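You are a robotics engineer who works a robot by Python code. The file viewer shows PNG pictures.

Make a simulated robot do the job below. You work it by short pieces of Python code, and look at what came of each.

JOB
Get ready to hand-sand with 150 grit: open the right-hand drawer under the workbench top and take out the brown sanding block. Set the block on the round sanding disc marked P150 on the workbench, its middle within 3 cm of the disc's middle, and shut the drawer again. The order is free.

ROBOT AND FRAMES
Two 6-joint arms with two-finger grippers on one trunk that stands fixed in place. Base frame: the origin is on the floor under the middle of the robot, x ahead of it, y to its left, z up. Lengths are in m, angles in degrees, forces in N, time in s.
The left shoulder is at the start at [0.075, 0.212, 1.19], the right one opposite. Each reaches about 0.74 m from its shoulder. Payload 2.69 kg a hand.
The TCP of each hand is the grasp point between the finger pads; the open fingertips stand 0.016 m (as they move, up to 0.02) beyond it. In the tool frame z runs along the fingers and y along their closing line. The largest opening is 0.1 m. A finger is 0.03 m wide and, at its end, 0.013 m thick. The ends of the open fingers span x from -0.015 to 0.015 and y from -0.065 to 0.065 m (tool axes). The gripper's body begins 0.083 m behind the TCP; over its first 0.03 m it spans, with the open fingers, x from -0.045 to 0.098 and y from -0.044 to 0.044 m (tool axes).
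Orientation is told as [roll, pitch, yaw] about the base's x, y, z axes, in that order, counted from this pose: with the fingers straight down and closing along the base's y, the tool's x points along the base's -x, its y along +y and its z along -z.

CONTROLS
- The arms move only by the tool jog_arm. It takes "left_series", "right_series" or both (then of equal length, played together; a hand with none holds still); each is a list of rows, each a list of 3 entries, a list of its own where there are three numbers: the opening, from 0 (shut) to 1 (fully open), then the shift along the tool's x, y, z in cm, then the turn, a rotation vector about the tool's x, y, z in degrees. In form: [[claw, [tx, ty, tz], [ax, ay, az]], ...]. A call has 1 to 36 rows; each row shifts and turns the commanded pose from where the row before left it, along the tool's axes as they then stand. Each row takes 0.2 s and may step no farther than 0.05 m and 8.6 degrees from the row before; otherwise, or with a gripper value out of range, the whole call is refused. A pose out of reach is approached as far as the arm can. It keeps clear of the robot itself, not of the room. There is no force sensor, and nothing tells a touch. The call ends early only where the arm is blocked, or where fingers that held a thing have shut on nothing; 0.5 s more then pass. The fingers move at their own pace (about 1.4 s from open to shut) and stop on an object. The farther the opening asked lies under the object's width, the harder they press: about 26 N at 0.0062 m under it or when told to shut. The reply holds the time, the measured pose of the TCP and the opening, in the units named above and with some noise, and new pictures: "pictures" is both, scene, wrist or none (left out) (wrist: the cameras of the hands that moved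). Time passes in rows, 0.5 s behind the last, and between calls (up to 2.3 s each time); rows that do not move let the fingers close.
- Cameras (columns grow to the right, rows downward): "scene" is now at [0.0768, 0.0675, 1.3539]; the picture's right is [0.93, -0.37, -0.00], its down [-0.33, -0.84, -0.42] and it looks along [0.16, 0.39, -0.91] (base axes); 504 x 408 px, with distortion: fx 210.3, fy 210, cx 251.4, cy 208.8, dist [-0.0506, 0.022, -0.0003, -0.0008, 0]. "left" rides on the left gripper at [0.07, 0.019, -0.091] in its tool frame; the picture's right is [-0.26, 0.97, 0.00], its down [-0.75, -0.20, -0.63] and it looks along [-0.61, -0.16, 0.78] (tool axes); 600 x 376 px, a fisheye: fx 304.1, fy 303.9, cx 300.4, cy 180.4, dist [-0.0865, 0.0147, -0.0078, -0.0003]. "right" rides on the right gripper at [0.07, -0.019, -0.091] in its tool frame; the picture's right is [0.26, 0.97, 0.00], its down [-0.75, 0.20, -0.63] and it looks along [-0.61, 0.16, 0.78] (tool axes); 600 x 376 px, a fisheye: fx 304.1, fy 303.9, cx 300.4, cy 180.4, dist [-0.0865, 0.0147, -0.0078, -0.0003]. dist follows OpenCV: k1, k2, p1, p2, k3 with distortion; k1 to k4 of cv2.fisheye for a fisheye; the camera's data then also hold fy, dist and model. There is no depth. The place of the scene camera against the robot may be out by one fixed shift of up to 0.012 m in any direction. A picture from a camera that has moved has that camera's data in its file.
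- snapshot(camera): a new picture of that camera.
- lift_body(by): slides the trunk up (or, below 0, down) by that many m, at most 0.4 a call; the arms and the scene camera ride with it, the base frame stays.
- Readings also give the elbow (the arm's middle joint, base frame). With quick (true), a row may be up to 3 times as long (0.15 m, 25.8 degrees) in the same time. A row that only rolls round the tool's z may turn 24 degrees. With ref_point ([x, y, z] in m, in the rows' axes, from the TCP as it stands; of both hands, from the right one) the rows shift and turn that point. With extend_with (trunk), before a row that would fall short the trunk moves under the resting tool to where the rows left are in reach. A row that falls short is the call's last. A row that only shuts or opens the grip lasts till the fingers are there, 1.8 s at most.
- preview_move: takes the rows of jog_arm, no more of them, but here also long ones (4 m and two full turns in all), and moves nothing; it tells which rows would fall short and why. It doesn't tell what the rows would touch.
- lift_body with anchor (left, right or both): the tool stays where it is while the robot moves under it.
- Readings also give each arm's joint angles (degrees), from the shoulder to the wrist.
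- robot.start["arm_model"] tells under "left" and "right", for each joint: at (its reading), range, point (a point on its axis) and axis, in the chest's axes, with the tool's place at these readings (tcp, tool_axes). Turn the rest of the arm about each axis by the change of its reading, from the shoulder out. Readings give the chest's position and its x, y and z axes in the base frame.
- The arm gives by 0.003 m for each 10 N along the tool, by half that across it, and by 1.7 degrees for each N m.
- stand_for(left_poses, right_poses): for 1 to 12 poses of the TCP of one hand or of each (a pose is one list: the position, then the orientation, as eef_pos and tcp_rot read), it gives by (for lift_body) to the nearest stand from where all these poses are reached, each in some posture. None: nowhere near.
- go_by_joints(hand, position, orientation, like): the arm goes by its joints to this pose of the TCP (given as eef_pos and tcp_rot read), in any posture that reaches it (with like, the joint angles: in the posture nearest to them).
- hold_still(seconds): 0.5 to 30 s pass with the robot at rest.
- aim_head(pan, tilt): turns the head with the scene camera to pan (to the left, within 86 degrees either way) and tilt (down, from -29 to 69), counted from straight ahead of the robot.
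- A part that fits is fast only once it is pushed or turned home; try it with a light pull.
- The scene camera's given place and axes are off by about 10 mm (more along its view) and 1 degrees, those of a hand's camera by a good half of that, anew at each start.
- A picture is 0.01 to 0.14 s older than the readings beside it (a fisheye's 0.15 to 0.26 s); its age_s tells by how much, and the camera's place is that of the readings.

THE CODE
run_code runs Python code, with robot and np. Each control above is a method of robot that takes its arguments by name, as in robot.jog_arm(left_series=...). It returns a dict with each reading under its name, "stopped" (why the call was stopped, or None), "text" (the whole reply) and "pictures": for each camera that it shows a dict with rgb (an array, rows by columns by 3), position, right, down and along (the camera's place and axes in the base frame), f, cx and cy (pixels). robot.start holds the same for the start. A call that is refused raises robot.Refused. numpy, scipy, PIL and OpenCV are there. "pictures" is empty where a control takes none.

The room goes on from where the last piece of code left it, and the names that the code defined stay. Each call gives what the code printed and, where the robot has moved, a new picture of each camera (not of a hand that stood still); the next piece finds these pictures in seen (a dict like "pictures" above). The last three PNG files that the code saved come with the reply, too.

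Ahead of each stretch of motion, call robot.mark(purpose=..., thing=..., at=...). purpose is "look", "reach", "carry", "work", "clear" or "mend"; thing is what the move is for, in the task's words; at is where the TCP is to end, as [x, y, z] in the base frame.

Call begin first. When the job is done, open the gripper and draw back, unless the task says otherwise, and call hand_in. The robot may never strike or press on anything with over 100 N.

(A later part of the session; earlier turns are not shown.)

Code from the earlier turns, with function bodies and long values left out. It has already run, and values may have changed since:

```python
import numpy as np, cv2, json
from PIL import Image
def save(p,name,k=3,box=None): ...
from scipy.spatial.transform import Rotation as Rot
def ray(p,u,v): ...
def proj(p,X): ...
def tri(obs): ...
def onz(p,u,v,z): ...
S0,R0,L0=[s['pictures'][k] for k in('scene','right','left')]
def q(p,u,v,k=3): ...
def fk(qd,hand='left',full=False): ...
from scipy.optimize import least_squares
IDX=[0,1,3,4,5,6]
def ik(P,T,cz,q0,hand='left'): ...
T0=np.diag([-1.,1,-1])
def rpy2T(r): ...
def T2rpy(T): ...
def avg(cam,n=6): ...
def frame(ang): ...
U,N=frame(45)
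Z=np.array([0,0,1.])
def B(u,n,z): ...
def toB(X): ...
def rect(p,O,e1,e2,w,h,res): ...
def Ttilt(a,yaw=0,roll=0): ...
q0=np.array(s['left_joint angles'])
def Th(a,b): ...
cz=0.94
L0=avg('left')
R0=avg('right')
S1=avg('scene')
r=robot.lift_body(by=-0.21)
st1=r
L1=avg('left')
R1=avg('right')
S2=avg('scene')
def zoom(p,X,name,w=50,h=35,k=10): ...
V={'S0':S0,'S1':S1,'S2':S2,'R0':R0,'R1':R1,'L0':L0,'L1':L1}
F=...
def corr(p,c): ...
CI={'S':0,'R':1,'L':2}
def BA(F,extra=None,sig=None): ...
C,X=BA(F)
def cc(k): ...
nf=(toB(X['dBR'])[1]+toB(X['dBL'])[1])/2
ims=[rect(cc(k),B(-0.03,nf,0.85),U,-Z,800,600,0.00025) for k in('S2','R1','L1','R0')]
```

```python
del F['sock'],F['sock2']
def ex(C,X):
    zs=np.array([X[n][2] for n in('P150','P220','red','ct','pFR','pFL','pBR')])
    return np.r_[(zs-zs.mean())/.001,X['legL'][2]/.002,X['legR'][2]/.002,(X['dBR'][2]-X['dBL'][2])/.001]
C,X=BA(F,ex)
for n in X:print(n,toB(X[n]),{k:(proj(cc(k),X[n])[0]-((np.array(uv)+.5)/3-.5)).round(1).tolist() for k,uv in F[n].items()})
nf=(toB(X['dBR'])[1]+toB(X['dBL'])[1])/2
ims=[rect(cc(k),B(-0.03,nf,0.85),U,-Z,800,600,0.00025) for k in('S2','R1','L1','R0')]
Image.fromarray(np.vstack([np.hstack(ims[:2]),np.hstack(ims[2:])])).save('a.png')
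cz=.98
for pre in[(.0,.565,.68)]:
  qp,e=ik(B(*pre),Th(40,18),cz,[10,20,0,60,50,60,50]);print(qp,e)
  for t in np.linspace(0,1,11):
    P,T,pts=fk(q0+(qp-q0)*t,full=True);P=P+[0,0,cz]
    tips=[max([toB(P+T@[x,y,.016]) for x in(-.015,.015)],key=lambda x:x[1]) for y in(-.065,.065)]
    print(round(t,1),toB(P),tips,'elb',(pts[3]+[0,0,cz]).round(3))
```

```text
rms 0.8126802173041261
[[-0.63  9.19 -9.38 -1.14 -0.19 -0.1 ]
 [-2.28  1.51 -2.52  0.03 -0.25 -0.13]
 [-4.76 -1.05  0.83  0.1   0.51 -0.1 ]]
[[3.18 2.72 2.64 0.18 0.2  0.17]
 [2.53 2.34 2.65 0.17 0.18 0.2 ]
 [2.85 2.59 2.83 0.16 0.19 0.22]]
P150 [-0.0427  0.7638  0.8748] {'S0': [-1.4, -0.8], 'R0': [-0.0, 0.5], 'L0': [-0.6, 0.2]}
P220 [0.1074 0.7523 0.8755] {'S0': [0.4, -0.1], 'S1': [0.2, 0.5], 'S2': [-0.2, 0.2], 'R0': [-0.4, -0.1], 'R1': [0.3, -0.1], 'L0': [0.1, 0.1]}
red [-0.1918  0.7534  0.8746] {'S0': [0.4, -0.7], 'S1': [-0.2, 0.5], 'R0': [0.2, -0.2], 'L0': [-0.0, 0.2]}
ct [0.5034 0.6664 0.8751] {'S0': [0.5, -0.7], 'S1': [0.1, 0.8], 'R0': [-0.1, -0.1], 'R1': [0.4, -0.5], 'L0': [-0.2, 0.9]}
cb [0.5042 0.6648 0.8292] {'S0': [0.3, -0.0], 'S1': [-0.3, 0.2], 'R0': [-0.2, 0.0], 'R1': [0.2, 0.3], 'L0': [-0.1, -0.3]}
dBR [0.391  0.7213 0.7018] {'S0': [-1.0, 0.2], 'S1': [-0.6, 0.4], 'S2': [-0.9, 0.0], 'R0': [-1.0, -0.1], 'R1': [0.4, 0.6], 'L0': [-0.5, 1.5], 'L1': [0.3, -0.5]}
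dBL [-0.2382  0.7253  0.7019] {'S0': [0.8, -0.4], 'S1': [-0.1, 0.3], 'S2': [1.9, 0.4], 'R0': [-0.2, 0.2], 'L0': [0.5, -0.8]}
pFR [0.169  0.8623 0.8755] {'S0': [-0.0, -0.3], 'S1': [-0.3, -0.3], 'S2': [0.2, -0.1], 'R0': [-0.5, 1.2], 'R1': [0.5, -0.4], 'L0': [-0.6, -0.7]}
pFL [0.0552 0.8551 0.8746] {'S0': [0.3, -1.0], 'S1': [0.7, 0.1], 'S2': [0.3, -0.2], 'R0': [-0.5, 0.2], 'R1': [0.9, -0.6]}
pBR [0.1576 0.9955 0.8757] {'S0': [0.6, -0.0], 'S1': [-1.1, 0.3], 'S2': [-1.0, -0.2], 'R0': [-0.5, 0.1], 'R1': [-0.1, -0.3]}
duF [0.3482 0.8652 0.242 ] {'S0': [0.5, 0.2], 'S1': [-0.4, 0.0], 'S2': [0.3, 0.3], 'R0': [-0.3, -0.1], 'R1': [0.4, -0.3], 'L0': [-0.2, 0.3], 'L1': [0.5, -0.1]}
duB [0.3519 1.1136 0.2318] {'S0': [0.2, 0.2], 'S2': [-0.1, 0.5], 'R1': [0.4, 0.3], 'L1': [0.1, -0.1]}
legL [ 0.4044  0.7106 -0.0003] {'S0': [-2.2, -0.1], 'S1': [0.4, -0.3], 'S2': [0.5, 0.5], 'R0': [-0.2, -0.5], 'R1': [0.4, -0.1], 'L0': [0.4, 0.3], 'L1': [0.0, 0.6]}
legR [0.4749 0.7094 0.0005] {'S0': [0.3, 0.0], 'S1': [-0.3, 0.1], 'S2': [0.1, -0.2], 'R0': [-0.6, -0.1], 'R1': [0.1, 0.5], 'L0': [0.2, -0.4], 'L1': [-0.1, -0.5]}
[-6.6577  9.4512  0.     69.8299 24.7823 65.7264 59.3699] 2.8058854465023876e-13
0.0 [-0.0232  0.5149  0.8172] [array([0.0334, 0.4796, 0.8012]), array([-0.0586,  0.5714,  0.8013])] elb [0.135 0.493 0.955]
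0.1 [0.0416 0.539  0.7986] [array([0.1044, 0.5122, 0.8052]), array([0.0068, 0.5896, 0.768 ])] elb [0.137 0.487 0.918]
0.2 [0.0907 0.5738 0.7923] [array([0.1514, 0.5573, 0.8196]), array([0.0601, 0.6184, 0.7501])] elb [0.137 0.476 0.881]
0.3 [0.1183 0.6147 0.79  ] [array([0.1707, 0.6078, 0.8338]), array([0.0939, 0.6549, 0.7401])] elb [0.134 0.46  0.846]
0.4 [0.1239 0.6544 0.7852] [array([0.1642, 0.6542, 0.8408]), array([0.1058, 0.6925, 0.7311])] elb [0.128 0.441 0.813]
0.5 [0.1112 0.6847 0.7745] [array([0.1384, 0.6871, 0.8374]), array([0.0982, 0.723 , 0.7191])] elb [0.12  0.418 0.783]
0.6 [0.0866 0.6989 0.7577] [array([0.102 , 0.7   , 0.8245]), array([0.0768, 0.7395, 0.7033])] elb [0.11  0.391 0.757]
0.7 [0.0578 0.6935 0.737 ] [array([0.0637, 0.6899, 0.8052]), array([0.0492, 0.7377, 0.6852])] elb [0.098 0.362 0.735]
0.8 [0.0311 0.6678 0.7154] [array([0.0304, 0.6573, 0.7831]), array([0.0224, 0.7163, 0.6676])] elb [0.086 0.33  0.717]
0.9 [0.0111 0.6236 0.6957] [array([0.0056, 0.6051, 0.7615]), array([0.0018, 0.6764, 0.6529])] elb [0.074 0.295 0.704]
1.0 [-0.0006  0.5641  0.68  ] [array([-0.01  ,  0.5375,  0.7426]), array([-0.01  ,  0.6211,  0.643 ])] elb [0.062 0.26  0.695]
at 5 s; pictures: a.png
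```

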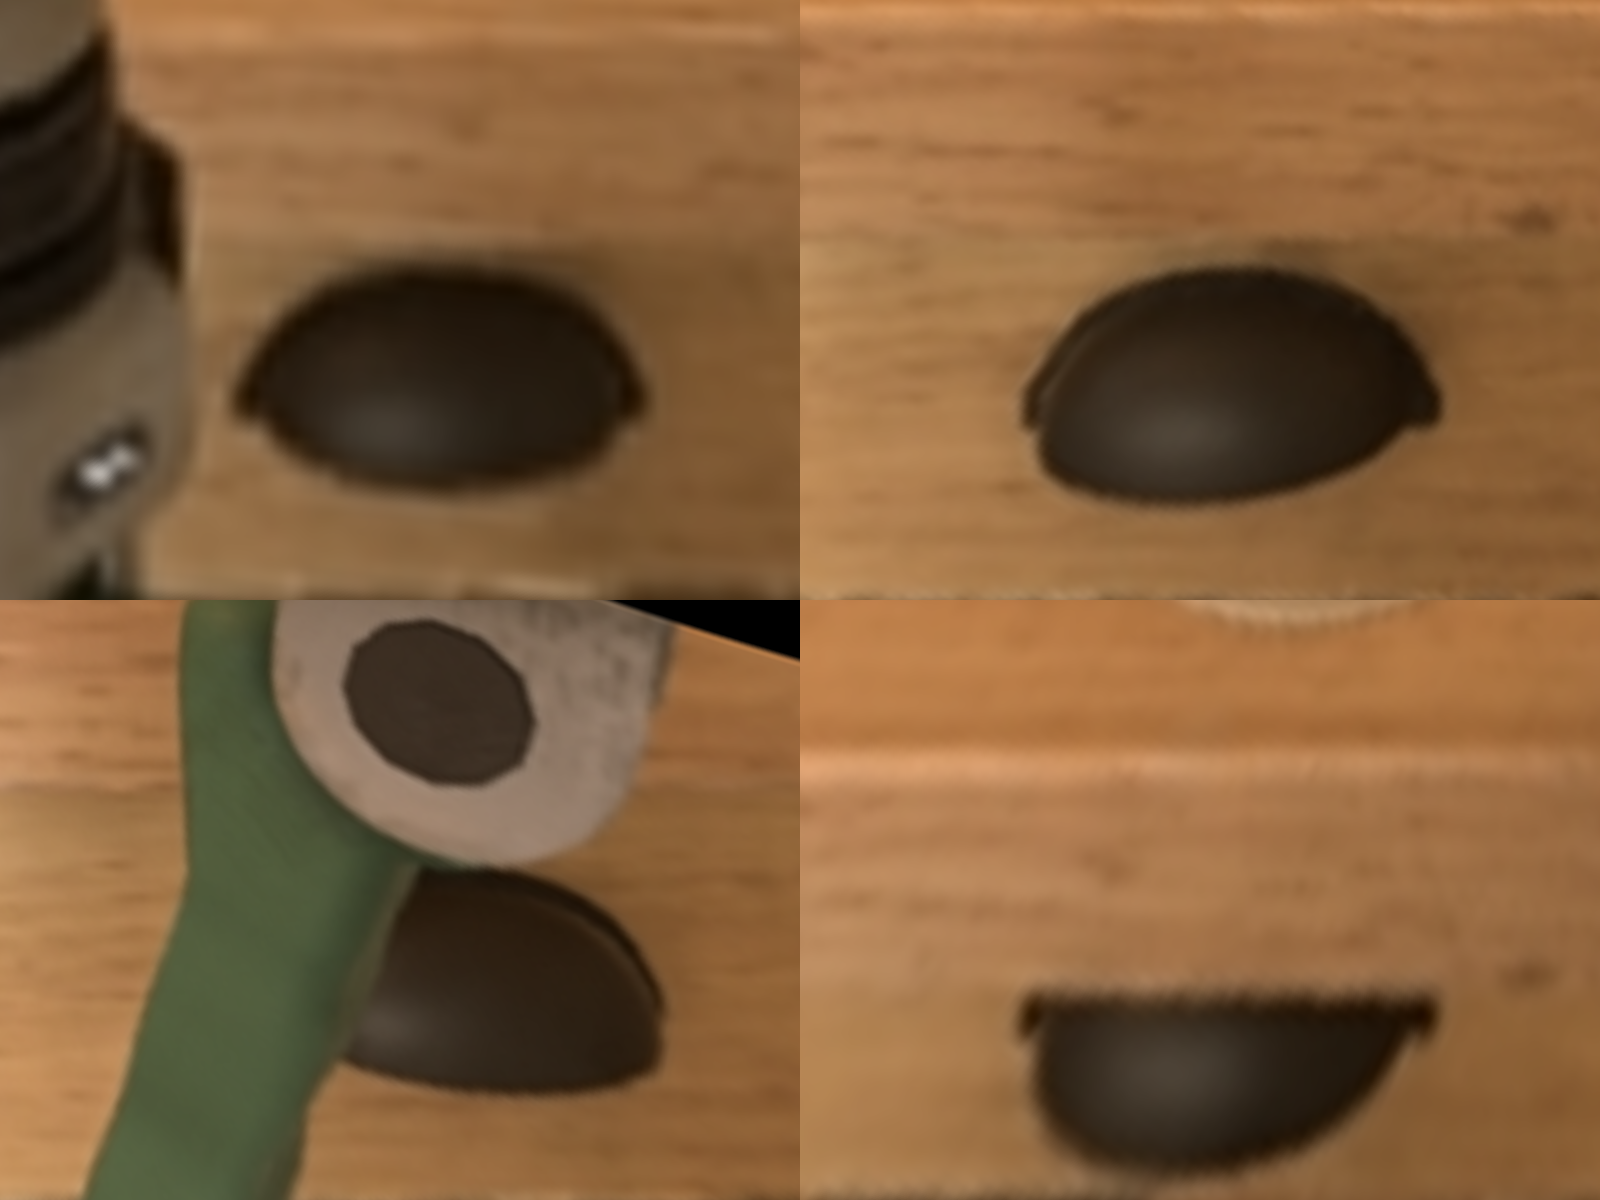

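```python
def dbox(p,lo,hi):
    d=np.maximum(np.array(lo)-p,p-np.array(hi));return np.where((d>0).any(-1),np.linalg.norm(np.maximum(d,0),axis=-1),d.max(-1))
def handpts(P,T,gap=.1):
    g=gap/2+.015
    L=[[x,y,.018] for x in(-.015,.015) for y in(-g,g)]+[[x,y,-.03] for x in(-.015,.015) for y in(-(g+.044)/2,(g+.044)/2)]+[[x,y,z] for x in(-.045,.03,.098) for y in(-.044,.044) for z in(-.083,-.113)]+[[x,y,z] for x in(-.04,.04) for y in(-.04,.04) for z in(-.16,-.2,-.24)]
    return P+np.array(L)@T.T
MB=np.stack([U,N,Z])
def boxes(op=0):
    return {'top':([-1.1,.665,.829],[.505,1.3,.875]),'drawer':([-.238,.722-op,.70],[.392,1.2,.83]),'drawerL':([-.9,.722,.70],[-.238,1.2,.83]),'pull':([.028,.697-op,.744],[.13,.722-op,.783])}
def clear(qq,cz,op=0,gap=.1):
    P,T,pts=fk(qq,full=True);o=np.array([0,0,cz]);H=handpts(P+o,T,gap)@MB.T
    arm=np.array([pts[3]+(pts[5]-pts[3])*t+o for t in np.linspace(0,1,6)])@MB.T
    out={k:round(float(min(dbox(H,*b).min(),dbox(arm,*b).min()-.06)),3) for k,b in boxes(op).items()}
    RH=handpts(np.array([.5026,.0914,cz-.053]),T0)@MB.T
    out['right']=round(float(np.linalg.norm(H[:,None]-RH[None],axis=-1).min()),3)
    return out
def pathclear(qa,qb,cz,op=0,gap=.1):
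    cs=[clear(qa+(qb-qa)*t,cz,op,gap) for t in np.linspace(0,1,21)]
    return {k:min(c[k] for c in cs) for k in cs[0]}
for pre in[(.0,.55,.72),(.02,.55,.72),(.02,.53,.70),(.04,.56,.72),(.04,.55,.70),(.05,.57,.70)]:
  for a,b in((40,18),(25,20),(25,30),(15,30)):
    qp,e=ik(B(*pre),Th(a,b),cz,[10,20,0,60,50,60,50]);print(pre,a,b,qp.round(0),pathclear(q0,qp,cz))
```

```text
(0.0, 0.55, 0.72) 40 18 [-13.   8.   0.  88.  26.  55.  55.] {'top': 0.016, 'drawer': 0.026, 'drawerL': 0.184, 'pull': 0.029, 'right': 0.146}
(0.0, 0.55, 0.72) 25 20 [-21.   8.   0. 109.  45.  31.  41.] {'top': 0.074, 'drawer': 0.1, 'drawerL': 0.211, 'pull': 0.093, 'right': 0.129}
(0.0, 0.55, 0.72) 25 30 [-23.  14.   0. 107.  33.  29.  57.] {'top': 0.066, 'drawer': 0.094, 'drawerL': 0.2, 'pull': 0.09, 'right': 0.154}
(0.0, 0.55, 0.72) 15 30 [-28.  23.   0. 122.  83.  21.  20.] {'top': 0.088, 'drawer': 0.136, 'drawerL': 0.217, 'pull': 0.128, 'right': 0.11}
(0.02, 0.55, 0.72) 40 18 [-11.   6.   0.  87.  24.  54.  53.] {'top': 0.016, 'drawer': 0.024, 'drawerL': 0.187, 'pull': 0.026, 'right': 0.144}
(0.02, 0.55, 0.72) 25 20 [-19.   5.   0. 108.  43.  30.  40.] {'top': 0.073, 'drawer': 0.099, 'drawerL': 0.212, 'pull': 0.091, 'right': 0.126}
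(0.02, 0.55, 0.72) 25 30 [-21.  11.   0. 106.  30.  27.  56.] {'top': 0.066, 'drawer': 0.093, 'drawerL': 0.203, 'pull': 0.089, 'right': 0.151}
(0.02, 0.55, 0.72) 15 30 [-25.  21.   0. 122.  87.  19.  13.] {'top': 0.088, 'drawer': 0.136, 'drawerL': 0.218, 'pull': 0.127, 'right': 0.098}
(0.02, 0.53, 0.7) 40 18 [-12.   3.   0.  82.  20.  59.  56.] {'top': 0.01, 'drawer': 0.021, 'drawerL': 0.183, 'pull': 0.033, 'right': 0.15}
(0.02, 0.53, 0.7) 25 20 [-20.   1.   0. 102.  30.  35.  50.] {'top': 0.067, 'drawer': 0.098, 'drawerL': 0.208, 'pull': 0.092, 'right': 0.144}
(0.02, 0.53, 0.7) 25 30 [-22.   6.   0. 101.  20.  32.  64.] {'top': 0.058, 'drawer': 0.089, 'drawerL': 0.199, 'pull': 0.08, 'right': 0.162}
(0.02, 0.53, 0.7) 15 30 [-26.   8.   0. 116.  50.  16.  40.] {'top': 0.083, 'drawer': 0.146, 'drawerL': 0.216, 'pull': 0.127, 'right': 0.139}
(0.04, 0.56, 0.72) 40 18 [-8.  5.  0. 84. 24. 54. 52.] {'top': 0.008, 'drawer': 0.015, 'drawerL': 0.186, 'pull': 0.018, 'right': 0.141}
(0.04, 0.56, 0.72) 25 20 [-15.   5.   0. 106.  45.  29.  37.] {'top': 0.07, 'drawer': 0.091, 'drawerL': 0.211, 'pull': 0.081, 'right': 0.12}
(0.04, 0.56, 0.72) 25 30 [-17.   9.   0. 104.  32.  25.  53.] {'top': 0.062, 'drawer': 0.086, 'drawerL': 0.204, 'pull': 0.084, 'right': 0.146}
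(0.04, 0.56, 0.72) 15 30 [-21.  21.   0. 120.  93.  19.   6.] {'top': 0.085, 'drawer': 0.126, 'drawerL': 0.218, 'pull': 0.116, 'right': 0.085}
(0.04, 0.55, 0.7) 40 18 [-7.  4.  0. 78. 22. 59. 54.] {'top': -0.002, 'drawer': 0.005, 'drawerL': 0.181, 'pull': 0.02, 'right': 0.148}
(0.04, 0.55, 0.7) 25 20 [-15.   2.   0. 100.  35.  34.  45.] {'top': 0.062, 'drawer': 0.083, 'drawerL': 0.208, 'pull': 0.083, 'right': 0.137}
(0.04, 0.55, 0.7) 25 30 [-17.   7.   0.  98.  23.  31.  60.] {'top': 0.054, 'drawer': 0.077, 'drawerL': 0.197, 'pull': 0.072, 'right': 0.157}
(0.04, 0.55, 0.7) 15 30 [-22.  12.   0. 116.  68.  16.  25.] {'top': 0.082, 'drawer': 0.136, 'drawerL': 0.216, 'pull': 0.131, 'right': 0.115}
(0.05, 0.57, 0.7) 40 18 [-3.  6.  0. 74. 24. 59. 54.] {'top': -0.013, 'drawer': -0.01, 'drawerL': 0.176, 'pull': 0.01, 'right': 0.147}
(0.05, 0.57, 0.7) 25 20 [-12.   4.   0.  97.  40.  34.  42.] {'top': 0.055, 'drawer': 0.069, 'drawerL': 0.205, 'pull': 0.069, 'right': 0.131}
(0.05, 0.57, 0.7) 25 30 [-13.   9.   0.  96.  27.  30.  58.] {'top': 0.046, 'drawer': 0.063, 'drawerL': 0.195, 'pull': 0.064, 'right': 0.153}
(0.05, 0.57, 0.7) 15 30 [-18.  16.   0. 113.  77.  17.  19.] {'top': 0.077, 'drawer': 0.118, 'drawerL': 0.213, 'pull': 0.114, 'right': 0.104}
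at 5 s; pictures: none, as the robot has not moved
```

```python
Pp=B(.02,.56,.71);Tp=Th(25,20)
qp,e=ik(Pp,Tp,cz,[10,20,0,60,50,60,50]);print(qp,pathclear(q0,qp,cz))
robot.mark(purpose="reach",thing="right-hand drawer",at=Pp.tolist())
r=robot.go_by_joints(hand='left',position=Pp.tolist(),orientation=T2rpy(Tp).tolist(),like=qp.tolist());print(r['text']);st2=r
L2=avg('left');R2=avg('right');S3=avg('scene')
save(L2,'a.png',3);zoom(L2,B(.079,.71,.75),'b.png',70,70,8);save(S3,'c.png',3)
```

```text
[-17.1444   6.7007   0.     103.809   42.4626  32.3471  41.9802] {'top': 0.067, 'drawer': 0.085, 'drawerL': 0.208, 'pull': 0.082, 'right': 0.131}
Traceback (most recent call last):
  File "code13", line 5, in <module>
    r=robot.go_by_joints(hand='left',position=Pp.tolist(),orientation=T2rpy(Tp).tolist(),like=qp.tolist());print(r['text']);st2=r
Refused: it found no way there; nothing moved
at 5 s; pictures: scene
```

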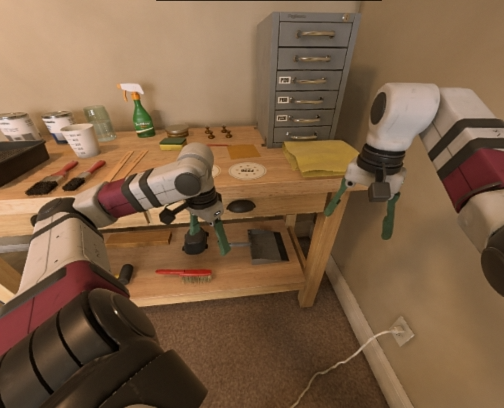

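```python
def pose(r,h='left'): return np.array(r[h+'_eef_pos'],float),rpy2T(r[h+'_tcp_rot'])
def rows_from(P,T,poses):
    rows=[]
    for p,t,g in poses:
        rows.append([float(g),(T.T@(p-P)*100).tolist(),np.degrees(Rot.from_matrix(T.T@t).as_rotvec()).tolist()]);P,T=p,t
    return rows
def seg(P,T,P2,T2,g,g2=None,dl=.04,da=8.,n=None):
    rv=Rot.from_matrix(T.T@T2).as_rotvec();g2=g if g2 is None else g2
    n=n or int(max(1,np.ceil(np.linalg.norm(P2-P)/dl),np.ceil(np.degrees(np.linalg.norm(rv))/da)))
    return [(P+(P2-P)*t,T@Rot.from_rotvec(rv*t).as_matrix(),g+(g2-g)*t) for t in np.arange(1,n+1)/n]
def track(poses,qs,cz,op=0,show=True):
    out=[]
    for p,t,g in poses:
        qs,e=ik(p,t,cz,qs);out.append(qs)
        if show:print(toB(p).round(3),qs.round(0),round(e,1),clear(qs,cz,op,g*.1))
    return out
P,T=pose(st1)
for name,Tt in(('camR',Tp),('camL',Tp@Rot.from_euler('z',180,degrees=True).as_matrix())):
    ps=seg(P,T,Pp,Tt,1,.4);print(name,len(ps));track(ps,q0,cz)
    print(robot.preview_move(left_series=rows_from(P,T,ps))['text'])
ps=[]
for t in np.arange(1,29)/28:
    p,tt=fk(q0+(qp-q0)*t);ps.append((p+[0,0,cz],Rot.from_matrix(tt).as_matrix(),.4))
rows=rows_from(P,T,ps);print(max(np.linalg.norm(x[2]) for x in rows))
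print(robot.preview_move(left_series=rows)['text'])
```

```text
camR 18
[-0.021  0.518  0.812] [  3.  99.   0. 134.  96. -80.  48.] 0.0 {'top': 0.091, 'drawer': 0.151, 'drawerL': 0.236, 'pull': 0.152, 'right': 0.213}
[-0.019  0.52   0.806] [-10. 113.   0. 134.  96. -55.  50.] 8.6 {'top': 0.087, 'drawer': 0.149, 'drawerL': 0.24, 'pull': 0.146, 'right': 0.215}
[-0.016  0.523  0.8  ] [-13. 111.   0. 134.  89. -50.  56.] 20.7 {'top': 0.084, 'drawer': 0.146, 'drawerL': 0.247, 'pull': 0.138, 'right': 0.216}
[-0.014  0.525  0.794] [-18. 107.   0. 136.  77. -46.  65.] 30.6 {'top': 0.085, 'drawer': 0.143, 'drawerL': 0.247, 'pull': 0.131, 'right': 0.215}
[-0.012  0.528  0.788] [-27. 101.   0. 138.  52. -39.  82.] 35.4 {'top': 0.095, 'drawer': 0.144, 'drawerL': 0.244, 'pull': 0.129, 'right': 0.218}
[-0.009  0.53   0.782] [-41.  99.   0. 134.  17. -24. 107.] 30.2 {'top': 0.104, 'drawer': 0.145, 'drawerL': 0.233, 'pull': 0.13, 'right': 0.224}
[-0.007  0.533  0.776] [-45.  95.   0. 127. -10. -15. 131.] 18.3 {'top': 0.108, 'drawer': 0.146, 'drawerL': 0.224, 'pull': 0.132, 'right': 0.229}
[-0.004  0.535  0.77 ] [-44.  87.   0. 126. -20. -13. 137.] 6.4 {'top': 0.114, 'drawer': 0.147, 'drawerL': 0.222, 'pull': 0.133, 'right': 0.233}
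[-0.002  0.538  0.764] [-42.  83.   0. 118. -54.  -9. 172.] 0.1 {'top': 0.12, 'drawer': 0.146, 'drawerL': 0.223, 'pull': 0.133, 'right': 0.237}
[0.001 0.54  0.758] [-37.  69.   0. 116. -61.  -6. 172.] 2.2 {'top': 0.126, 'drawer': 0.144, 'drawerL': 0.224, 'pull': 0.13, 'right': 0.24}
[0.003 0.543 0.752] [-34.  55.   0. 115. -56.  -5. 158.] 0.0 {'top': 0.123, 'drawer': 0.143, 'drawerL': 0.229, 'pull': 0.128, 'right': 0.241}
[0.005 0.545 0.746] [-31.  37.   0. 120. -20.  -7. 110.] 1.0 {'top': 0.121, 'drawer': 0.141, 'drawerL': 0.235, 'pull': 0.126, 'right': 0.244}
[0.008 0.548 0.74 ] [-28.  29.   0. 119. -22.  -8. 109.] 14.9 {'top': 0.121, 'drawer': 0.143, 'drawerL': 0.247, 'pull': 0.126, 'right': 0.241}
[0.01  0.55  0.734] [-26.  23.   0. 118. -28.  -9. 113.] 31.7 {'top': 0.12, 'drawer': 0.146, 'drawerL': 0.259, 'pull': 0.127, 'right': 0.237}
[0.013 0.553 0.728] [-25.  27.   0. 110. -80. -15. 172.] 42.0 {'top': 0.11, 'drawer': 0.141, 'drawerL': 0.269, 'pull': 0.122, 'right': 0.237}
[0.015 0.555 0.722] [-23.  22.   0. 109. -81. -18. 172.] 55.5 {'top': 0.107, 'drawer': 0.14, 'drawerL': 0.278, 'pull': 0.121, 'right': 0.223}
[0.018 0.558 0.716] [-21.  17.   0. 109. -82. -22. 172.] 69.7 {'top': 0.103, 'drawer': 0.139, 'drawerL': 0.287, 'pull': 0.119, 'right': 0.209}
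[0.02 0.56 0.71] [-18.  13.   0. 108. -83. -26. 172.] 84.6 {'top': 0.1, 'drawer': 0.138, 'drawerL': 0.289, 'pull': 0.118, 'right': 0.195}
left hand would fall short: row 2, 3, 4, 5, 6, 7, 8, 9, 10, 11, 12, 13, 14, 15, 16, 17, 18 (row 2: the arm can't take that pose from this posture; short by 0.003 m and 4.0 degrees; another posture of the arm reaches the last pose; with extend_with the robot looks for a place from which the rows are in reach)
camL 17
[-0.021  0.518  0.811] [  16.   77.    0.  137.   86. -112.   49.] 0.0 {'top': 0.093, 'drawer': 0.146, 'drawerL': 0.232, 'pull': 0.147, 'right': 0.181}
[-0.018  0.521  0.805] [  14.   73.    0.  142.   77. -115.   47.] 5.7 {'top': 0.09, 'drawer': 0.143, 'drawerL': 0.23, 'pull': 0.143, 'right': 0.167}
[-0.016  0.523  0.798] [  11.   71.    0.  144.   68. -115.   41.] 17.2 {'top': 0.081, 'drawer': 0.134, 'drawerL': 0.224, 'pull': 0.134, 'right': 0.168}
[-0.013  0.526  0.792] [   8.   67.    0.  144.   57. -115.   33.] 31.5 {'top': 0.071, 'drawer': 0.122, 'drawerL': 0.217, 'pull': 0.122, 'right': 0.171}
[-0.011  0.528  0.786] [   4.   59.    0.  144.   41. -115.   21.] 43.5 {'top': 0.063, 'drawer': 0.111, 'drawerL': 0.211, 'pull': 0.11, 'right': 0.179}
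[-0.008  0.531  0.78 ] [  11.    7.    0.  137.  -33. -115.  -37.] 17.7 {'top': 0.09, 'drawer': 0.142, 'drawerL': 0.247, 'pull': 0.126, 'right': 0.157}
[-0.006  0.534  0.773] [  10.    7.    0.  138.  -33. -111.  -40.] 0.0 {'top': 0.087, 'drawer': 0.14, 'drawerL': 0.247, 'pull': 0.124, 'right': 0.163}
[-0.003  0.536  0.767] [  4.   1.   0. 136. -39. -96. -43.] 0.0 {'top': 0.09, 'drawer': 0.142, 'drawerL': 0.251, 'pull': 0.123, 'right': 0.171}
[-0.001  0.539  0.761] [ -2.  -3.   0. 134. -43. -80. -44.] 0.0 {'top': 0.093, 'drawer': 0.144, 'drawerL': 0.256, 'pull': 0.124, 'right': 0.187}
[0.002 0.542 0.754] [ -8.  -6.   0. 130. -47. -64. -42.] 0.0 {'top': 0.097, 'drawer': 0.147, 'drawerL': 0.261, 'pull': 0.125, 'right': 0.209}
[0.005 0.544 0.748] [-13.  -5.   0. 125. -53. -51. -35.] 0.0 {'top': 0.101, 'drawer': 0.15, 'drawerL': 0.266, 'pull': 0.126, 'right': 0.215}
[0.007 0.547 0.742] [-17.  -1.   0. 118. -64. -40. -21.] 0.0 {'top': 0.106, 'drawer': 0.151, 'drawerL': 0.272, 'pull': 0.129, 'right': 0.224}
[0.01  0.55  0.735] [-19.   5.   0. 110. -80. -34.   0.] 0.0 {'top': 0.11, 'drawer': 0.153, 'drawerL': 0.277, 'pull': 0.131, 'right': 0.232}
[0.012 0.552 0.729] [-20.  11.   0. 103. -98. -33.  22.] 0.0 {'top': 0.113, 'drawer': 0.147, 'drawerL': 0.271, 'pull': 0.132, 'right': 0.242}
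[0.015 0.555 0.723] [ -19.   16.    0.   97. -113.  -36.   39.] 0.0 {'top': 0.118, 'drawer': 0.14, 'drawerL': 0.259, 'pull': 0.129, 'right': 0.254}
[0.017 0.557 0.716] [ -18.   20.    0.   90. -126.  -41.   51.] 0.0 {'top': 0.122, 'drawer': 0.134, 'drawerL': 0.247, 'pull': 0.124, 'right': 0.268}
[0.02 0.56 0.71] [ -16.   23.    0.   83. -136.  -47.   61.] 0.0 {'top': 0.127, 'drawer': 0.129, 'drawerL': 0.235, 'pull': 0.119, 'right': 0.272}
left hand would fall short: row 2, 3, 4, 5, 6, 7, 8, 9, 10, 11, 12, 13, 14, 15, 16, 17 (row 2: joint 5 at its end (1 is at the shoulder); short by 0.005 m and 4.0 degrees; another posture of the arm reaches the last pose; with extend_with the robot looks for a place from which the rows are in reach)
6.254580869478347
every row is in reach
at 5 s; pictures: scene
```

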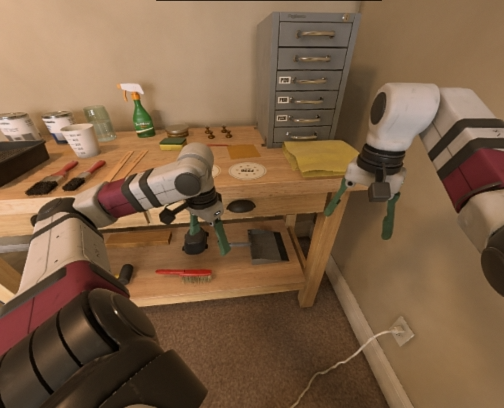

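```python
from scipy.optimize import minimize
def ortho(t): return Rot.from_matrix(t).as_matrix()
def bez(qa,qc,qb,t): return (1-t)**2*qa+2*t*(1-t)*qc+t*t*qb
def jpath(qa,qc,qb,cz,P,T,P2,T2,g,g2,da=8.2,dl=.04):
    ts=np.linspace(0,1,121);fs=[fk(bez(qa,qc,qb,t)) for t in ts]
    ps=np.array([f[0] for f in fs])+[0,0,cz];Ts=[ortho(f[1]) for f in fs]
    e0,e1=P-ps[0],P2-ps[-1];r0=Rot.from_matrix(T@Ts[0].T).as_rotvec();r1=Rot.from_matrix(T2@Ts[-1].T).as_rotvec()
    w=np.r_[0,np.cumsum([max(np.linalg.norm(ps[i+1]-ps[i])/dl,np.degrees(Rot.from_matrix(Ts[i].T@Ts[i+1]).magnitude())/da) for i in range(120)])]
    n=int(np.ceil(w[-1]));out=[]
    for i in range(1,n+1):
        t=np.interp(w[-1]*i/n,w,ts);p,tt=fk(bez(qa,qc,qb,t))
        out.append((p+[0,0,cz]+e0*(1-t)+e1*t,Rot.from_rotvec(r0*(1-t)+r1*t).as_matrix()@ortho(tt),g+(g2-g)*min(1,2*i/n)))
    return out
Pp=B(.05,.625,.69);Tp=Th(40,18)
qp,e=ik(Pp,Tp,cz,[10,20,0,60,50,60,50]);print(qp)
def cost(x):
    qc=(q0+qp)/2;qc[IDX]+=x
    qs=[bez(q0,qc,qp,t) for t in np.linspace(0,1,13)]
    ps=np.array([fk(a)[0] for a in qs]);c=[clear(a,cz,0,.05) for a in qs]
    pen=sum(max(0,.055-min(a['top'],a['drawer'],a['pull']))**2+max(0,.13-a['right'])**2 for a in c)
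    return (np.diff(ps,axis=0)**2).sum()*12+pen*300+(x**2).sum()*4e-5
o=minimize(cost,np.zeros(6),method='Powell',options=dict(maxfev=400));qc=(q0+qp)/2;qc[IDX]+=o.x;print(qc,o.x)
ps=jpath(q0,qc,qp,cz,P,T,Pp,Tp,1,.36)
for t in np.linspace(0,1,11):
    a=bez(q0,qc,qp,t);print(a.round(0),toB(fk(a)[0]+[0,0,cz]),clear(a,cz,0,.05))
print(len(ps))
more=[(B(.079,n,.745),Tp,.36) for n in(.70,.6,.55,.52,.5,.48,.46,.44)]
print(robot.preview_move(left_series=rows_from(P,T,ps+more))['text'])
```

```text
[ 7.7528 11.5787  0.     55.9378 27.7184 65.5777 58.6481]
[-29.5719  30.8466   0.     109.4591  44.0455 -21.5354  53.574 ] [-41.4983 -16.1928  15.5402 -17.5137  -1.3742  -0.0001]
[  16.   82.    0.  132.   95. -106.   48.] [-0.0232  0.5149  0.8172] {'top': 0.091, 'drawer': 0.161, 'drawerL': 0.239, 'pull': 0.16, 'right': 0.204}
[  8.  72.   0. 127.  85. -89.  50.] [0.0247 0.524  0.7612] {'top': 0.073, 'drawer': 0.131, 'drawerL': 0.215, 'pull': 0.124, 'right': 0.202}
[  1.  63.   0. 122.  76. -72.  51.] [0.0567 0.5449 0.7213] {'top': 0.062, 'drawer': 0.118, 'drawerL': 0.195, 'pull': 0.1, 'right': 0.226}
[ -4.  54.   0. 116.  68. -55.  52.] [0.0698 0.575  0.692 ] {'top': 0.061, 'drawer': 0.106, 'drawerL': 0.174, 'pull': 0.094, 'right': 0.25}
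[ -7.  46.   0. 109.  60. -38.  53.] [0.0658 0.6071 0.6701] {'top': 0.08, 'drawer': 0.096, 'drawerL': 0.174, 'pull': 0.084, 'right': 0.271}
[ -9.  39.   0. 102.  53. -21.  54.] [0.051  0.6339 0.6547] {'top': 0.102, 'drawer': 0.072, 'drawerL': 0.178, 'pull': 0.072, 'right': 0.292}
[-9. 32.  0. 94. 46. -4. 55.] [0.0338 0.6511 0.6462] {'top': 0.123, 'drawer': 0.056, 'drawerL': 0.19, 'pull': 0.065, 'right': 0.311}
[-7. 26.  0. 85. 41. 14. 56.] [0.0217 0.6574 0.6451] {'top': 0.141, 'drawer': 0.053, 'drawerL': 0.206, 'pull': 0.062, 'right': 0.323}
[-4. 21.  0. 76. 36. 31. 57.] [0.0198 0.6539 0.6518] {'top': 0.132, 'drawer': 0.061, 'drawerL': 0.219, 'pull': 0.059, 'right': 0.323}
[ 1. 16.  0. 66. 31. 48. 58.] [0.0295 0.6423 0.6667] {'top': 0.118, 'drawer': 0.069, 'drawerL': 0.238, 'pull': 0.063, 'right': 0.311}
[ 8. 12.  0. 56. 28. 66. 59.] [0.0494 0.6241 0.69  ] {'top': 0.107, 'drawer': 0.062, 'drawerL': 0.264, 'pull': 0.077, 'right': 0.287}
20
left hand would fall short: row 26, 27, 28 (row 26: the arm would meet the robot's body; short by 0.01 m and 0.0 degrees; another posture of the arm reaches the last pose; with extend_with the robot looks for a place from which the rows are in reach)
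at 5 s; pictures: scene
```

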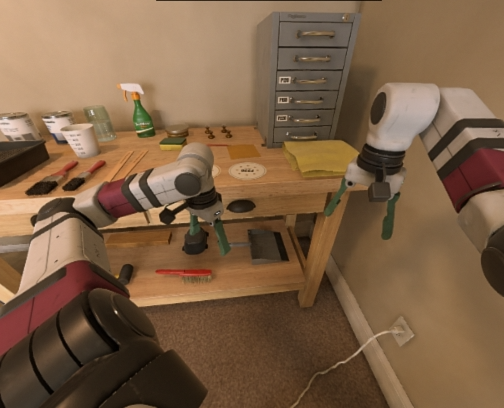

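```python
robot.mark(purpose="reach",thing="right-hand drawer",at=Pp.tolist())
r=robot.jog_arm(left_series=rows_from(P,T,ps));print(r['text']);st2=r
CP,CT=Pp.copy(),Tp.copy()
def err(r):
    p,t=pose(r);print('tcp B',toB(p),'err mm',(toB(p-CP)*1000).round(1),'rot',np.degrees(Rot.from_matrix(CT.T@t).as_rotvec()).round(2))
err(r)
L2=avg('left');R2=avg('right');S3=avg('scene')
save(L2,'a.png',3);zoom(L2,B(.079,.71,.75),'b.png',100,70,8);save(R2,'c.png',3)
```

```text
t: 9.4
left_eef_pos: [0.4778, 0.4066, 0.6884]
left_tcp_rot: [-128.4, -11.3, 120.9]
left_finger_gap: 0.0359
left_joint angles: [8.1, 11.5, 0.0, 55.2, 27.6, 65.9, 58.9]
left_elbow: [0.1408, 0.2679, 0.7063]
right_eef_pos: [0.5037, 0.0924, 0.9266]
right_tcp_rot: [0.0, 0.0, 0.1]
right_finger_gap: 0.1003
right_joint angles: [106.5, -5.3, 0.0, 14.8, -156.1, 111.5, -147.4]
right_elbow: [0.3337, -0.0715, 1.0684]
left joints allow a turn about the tool's z of: [230.0, -110.0]
trunk travel left (down, up): [-0.537, 0.403]
chest position: [-0.0003, 0.0007, 0.9801]
chest axes: [[1.0, -0.0001, -0.0001], [0.0001, 1.0, -0.0003], [0.0001, 0.0003, 1.0]]
head pan, tilt: [37.9, 35.9]
tcp B [0.0503 0.6254 0.6884] err mm [ 0.3  0.4 -1.6] rot [-0.17 -0.   -0.2 ]
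b.png (213, 12, 413, 152) 8
at 9 s; pictures: scene, left, a.png, b.png, c.png
```

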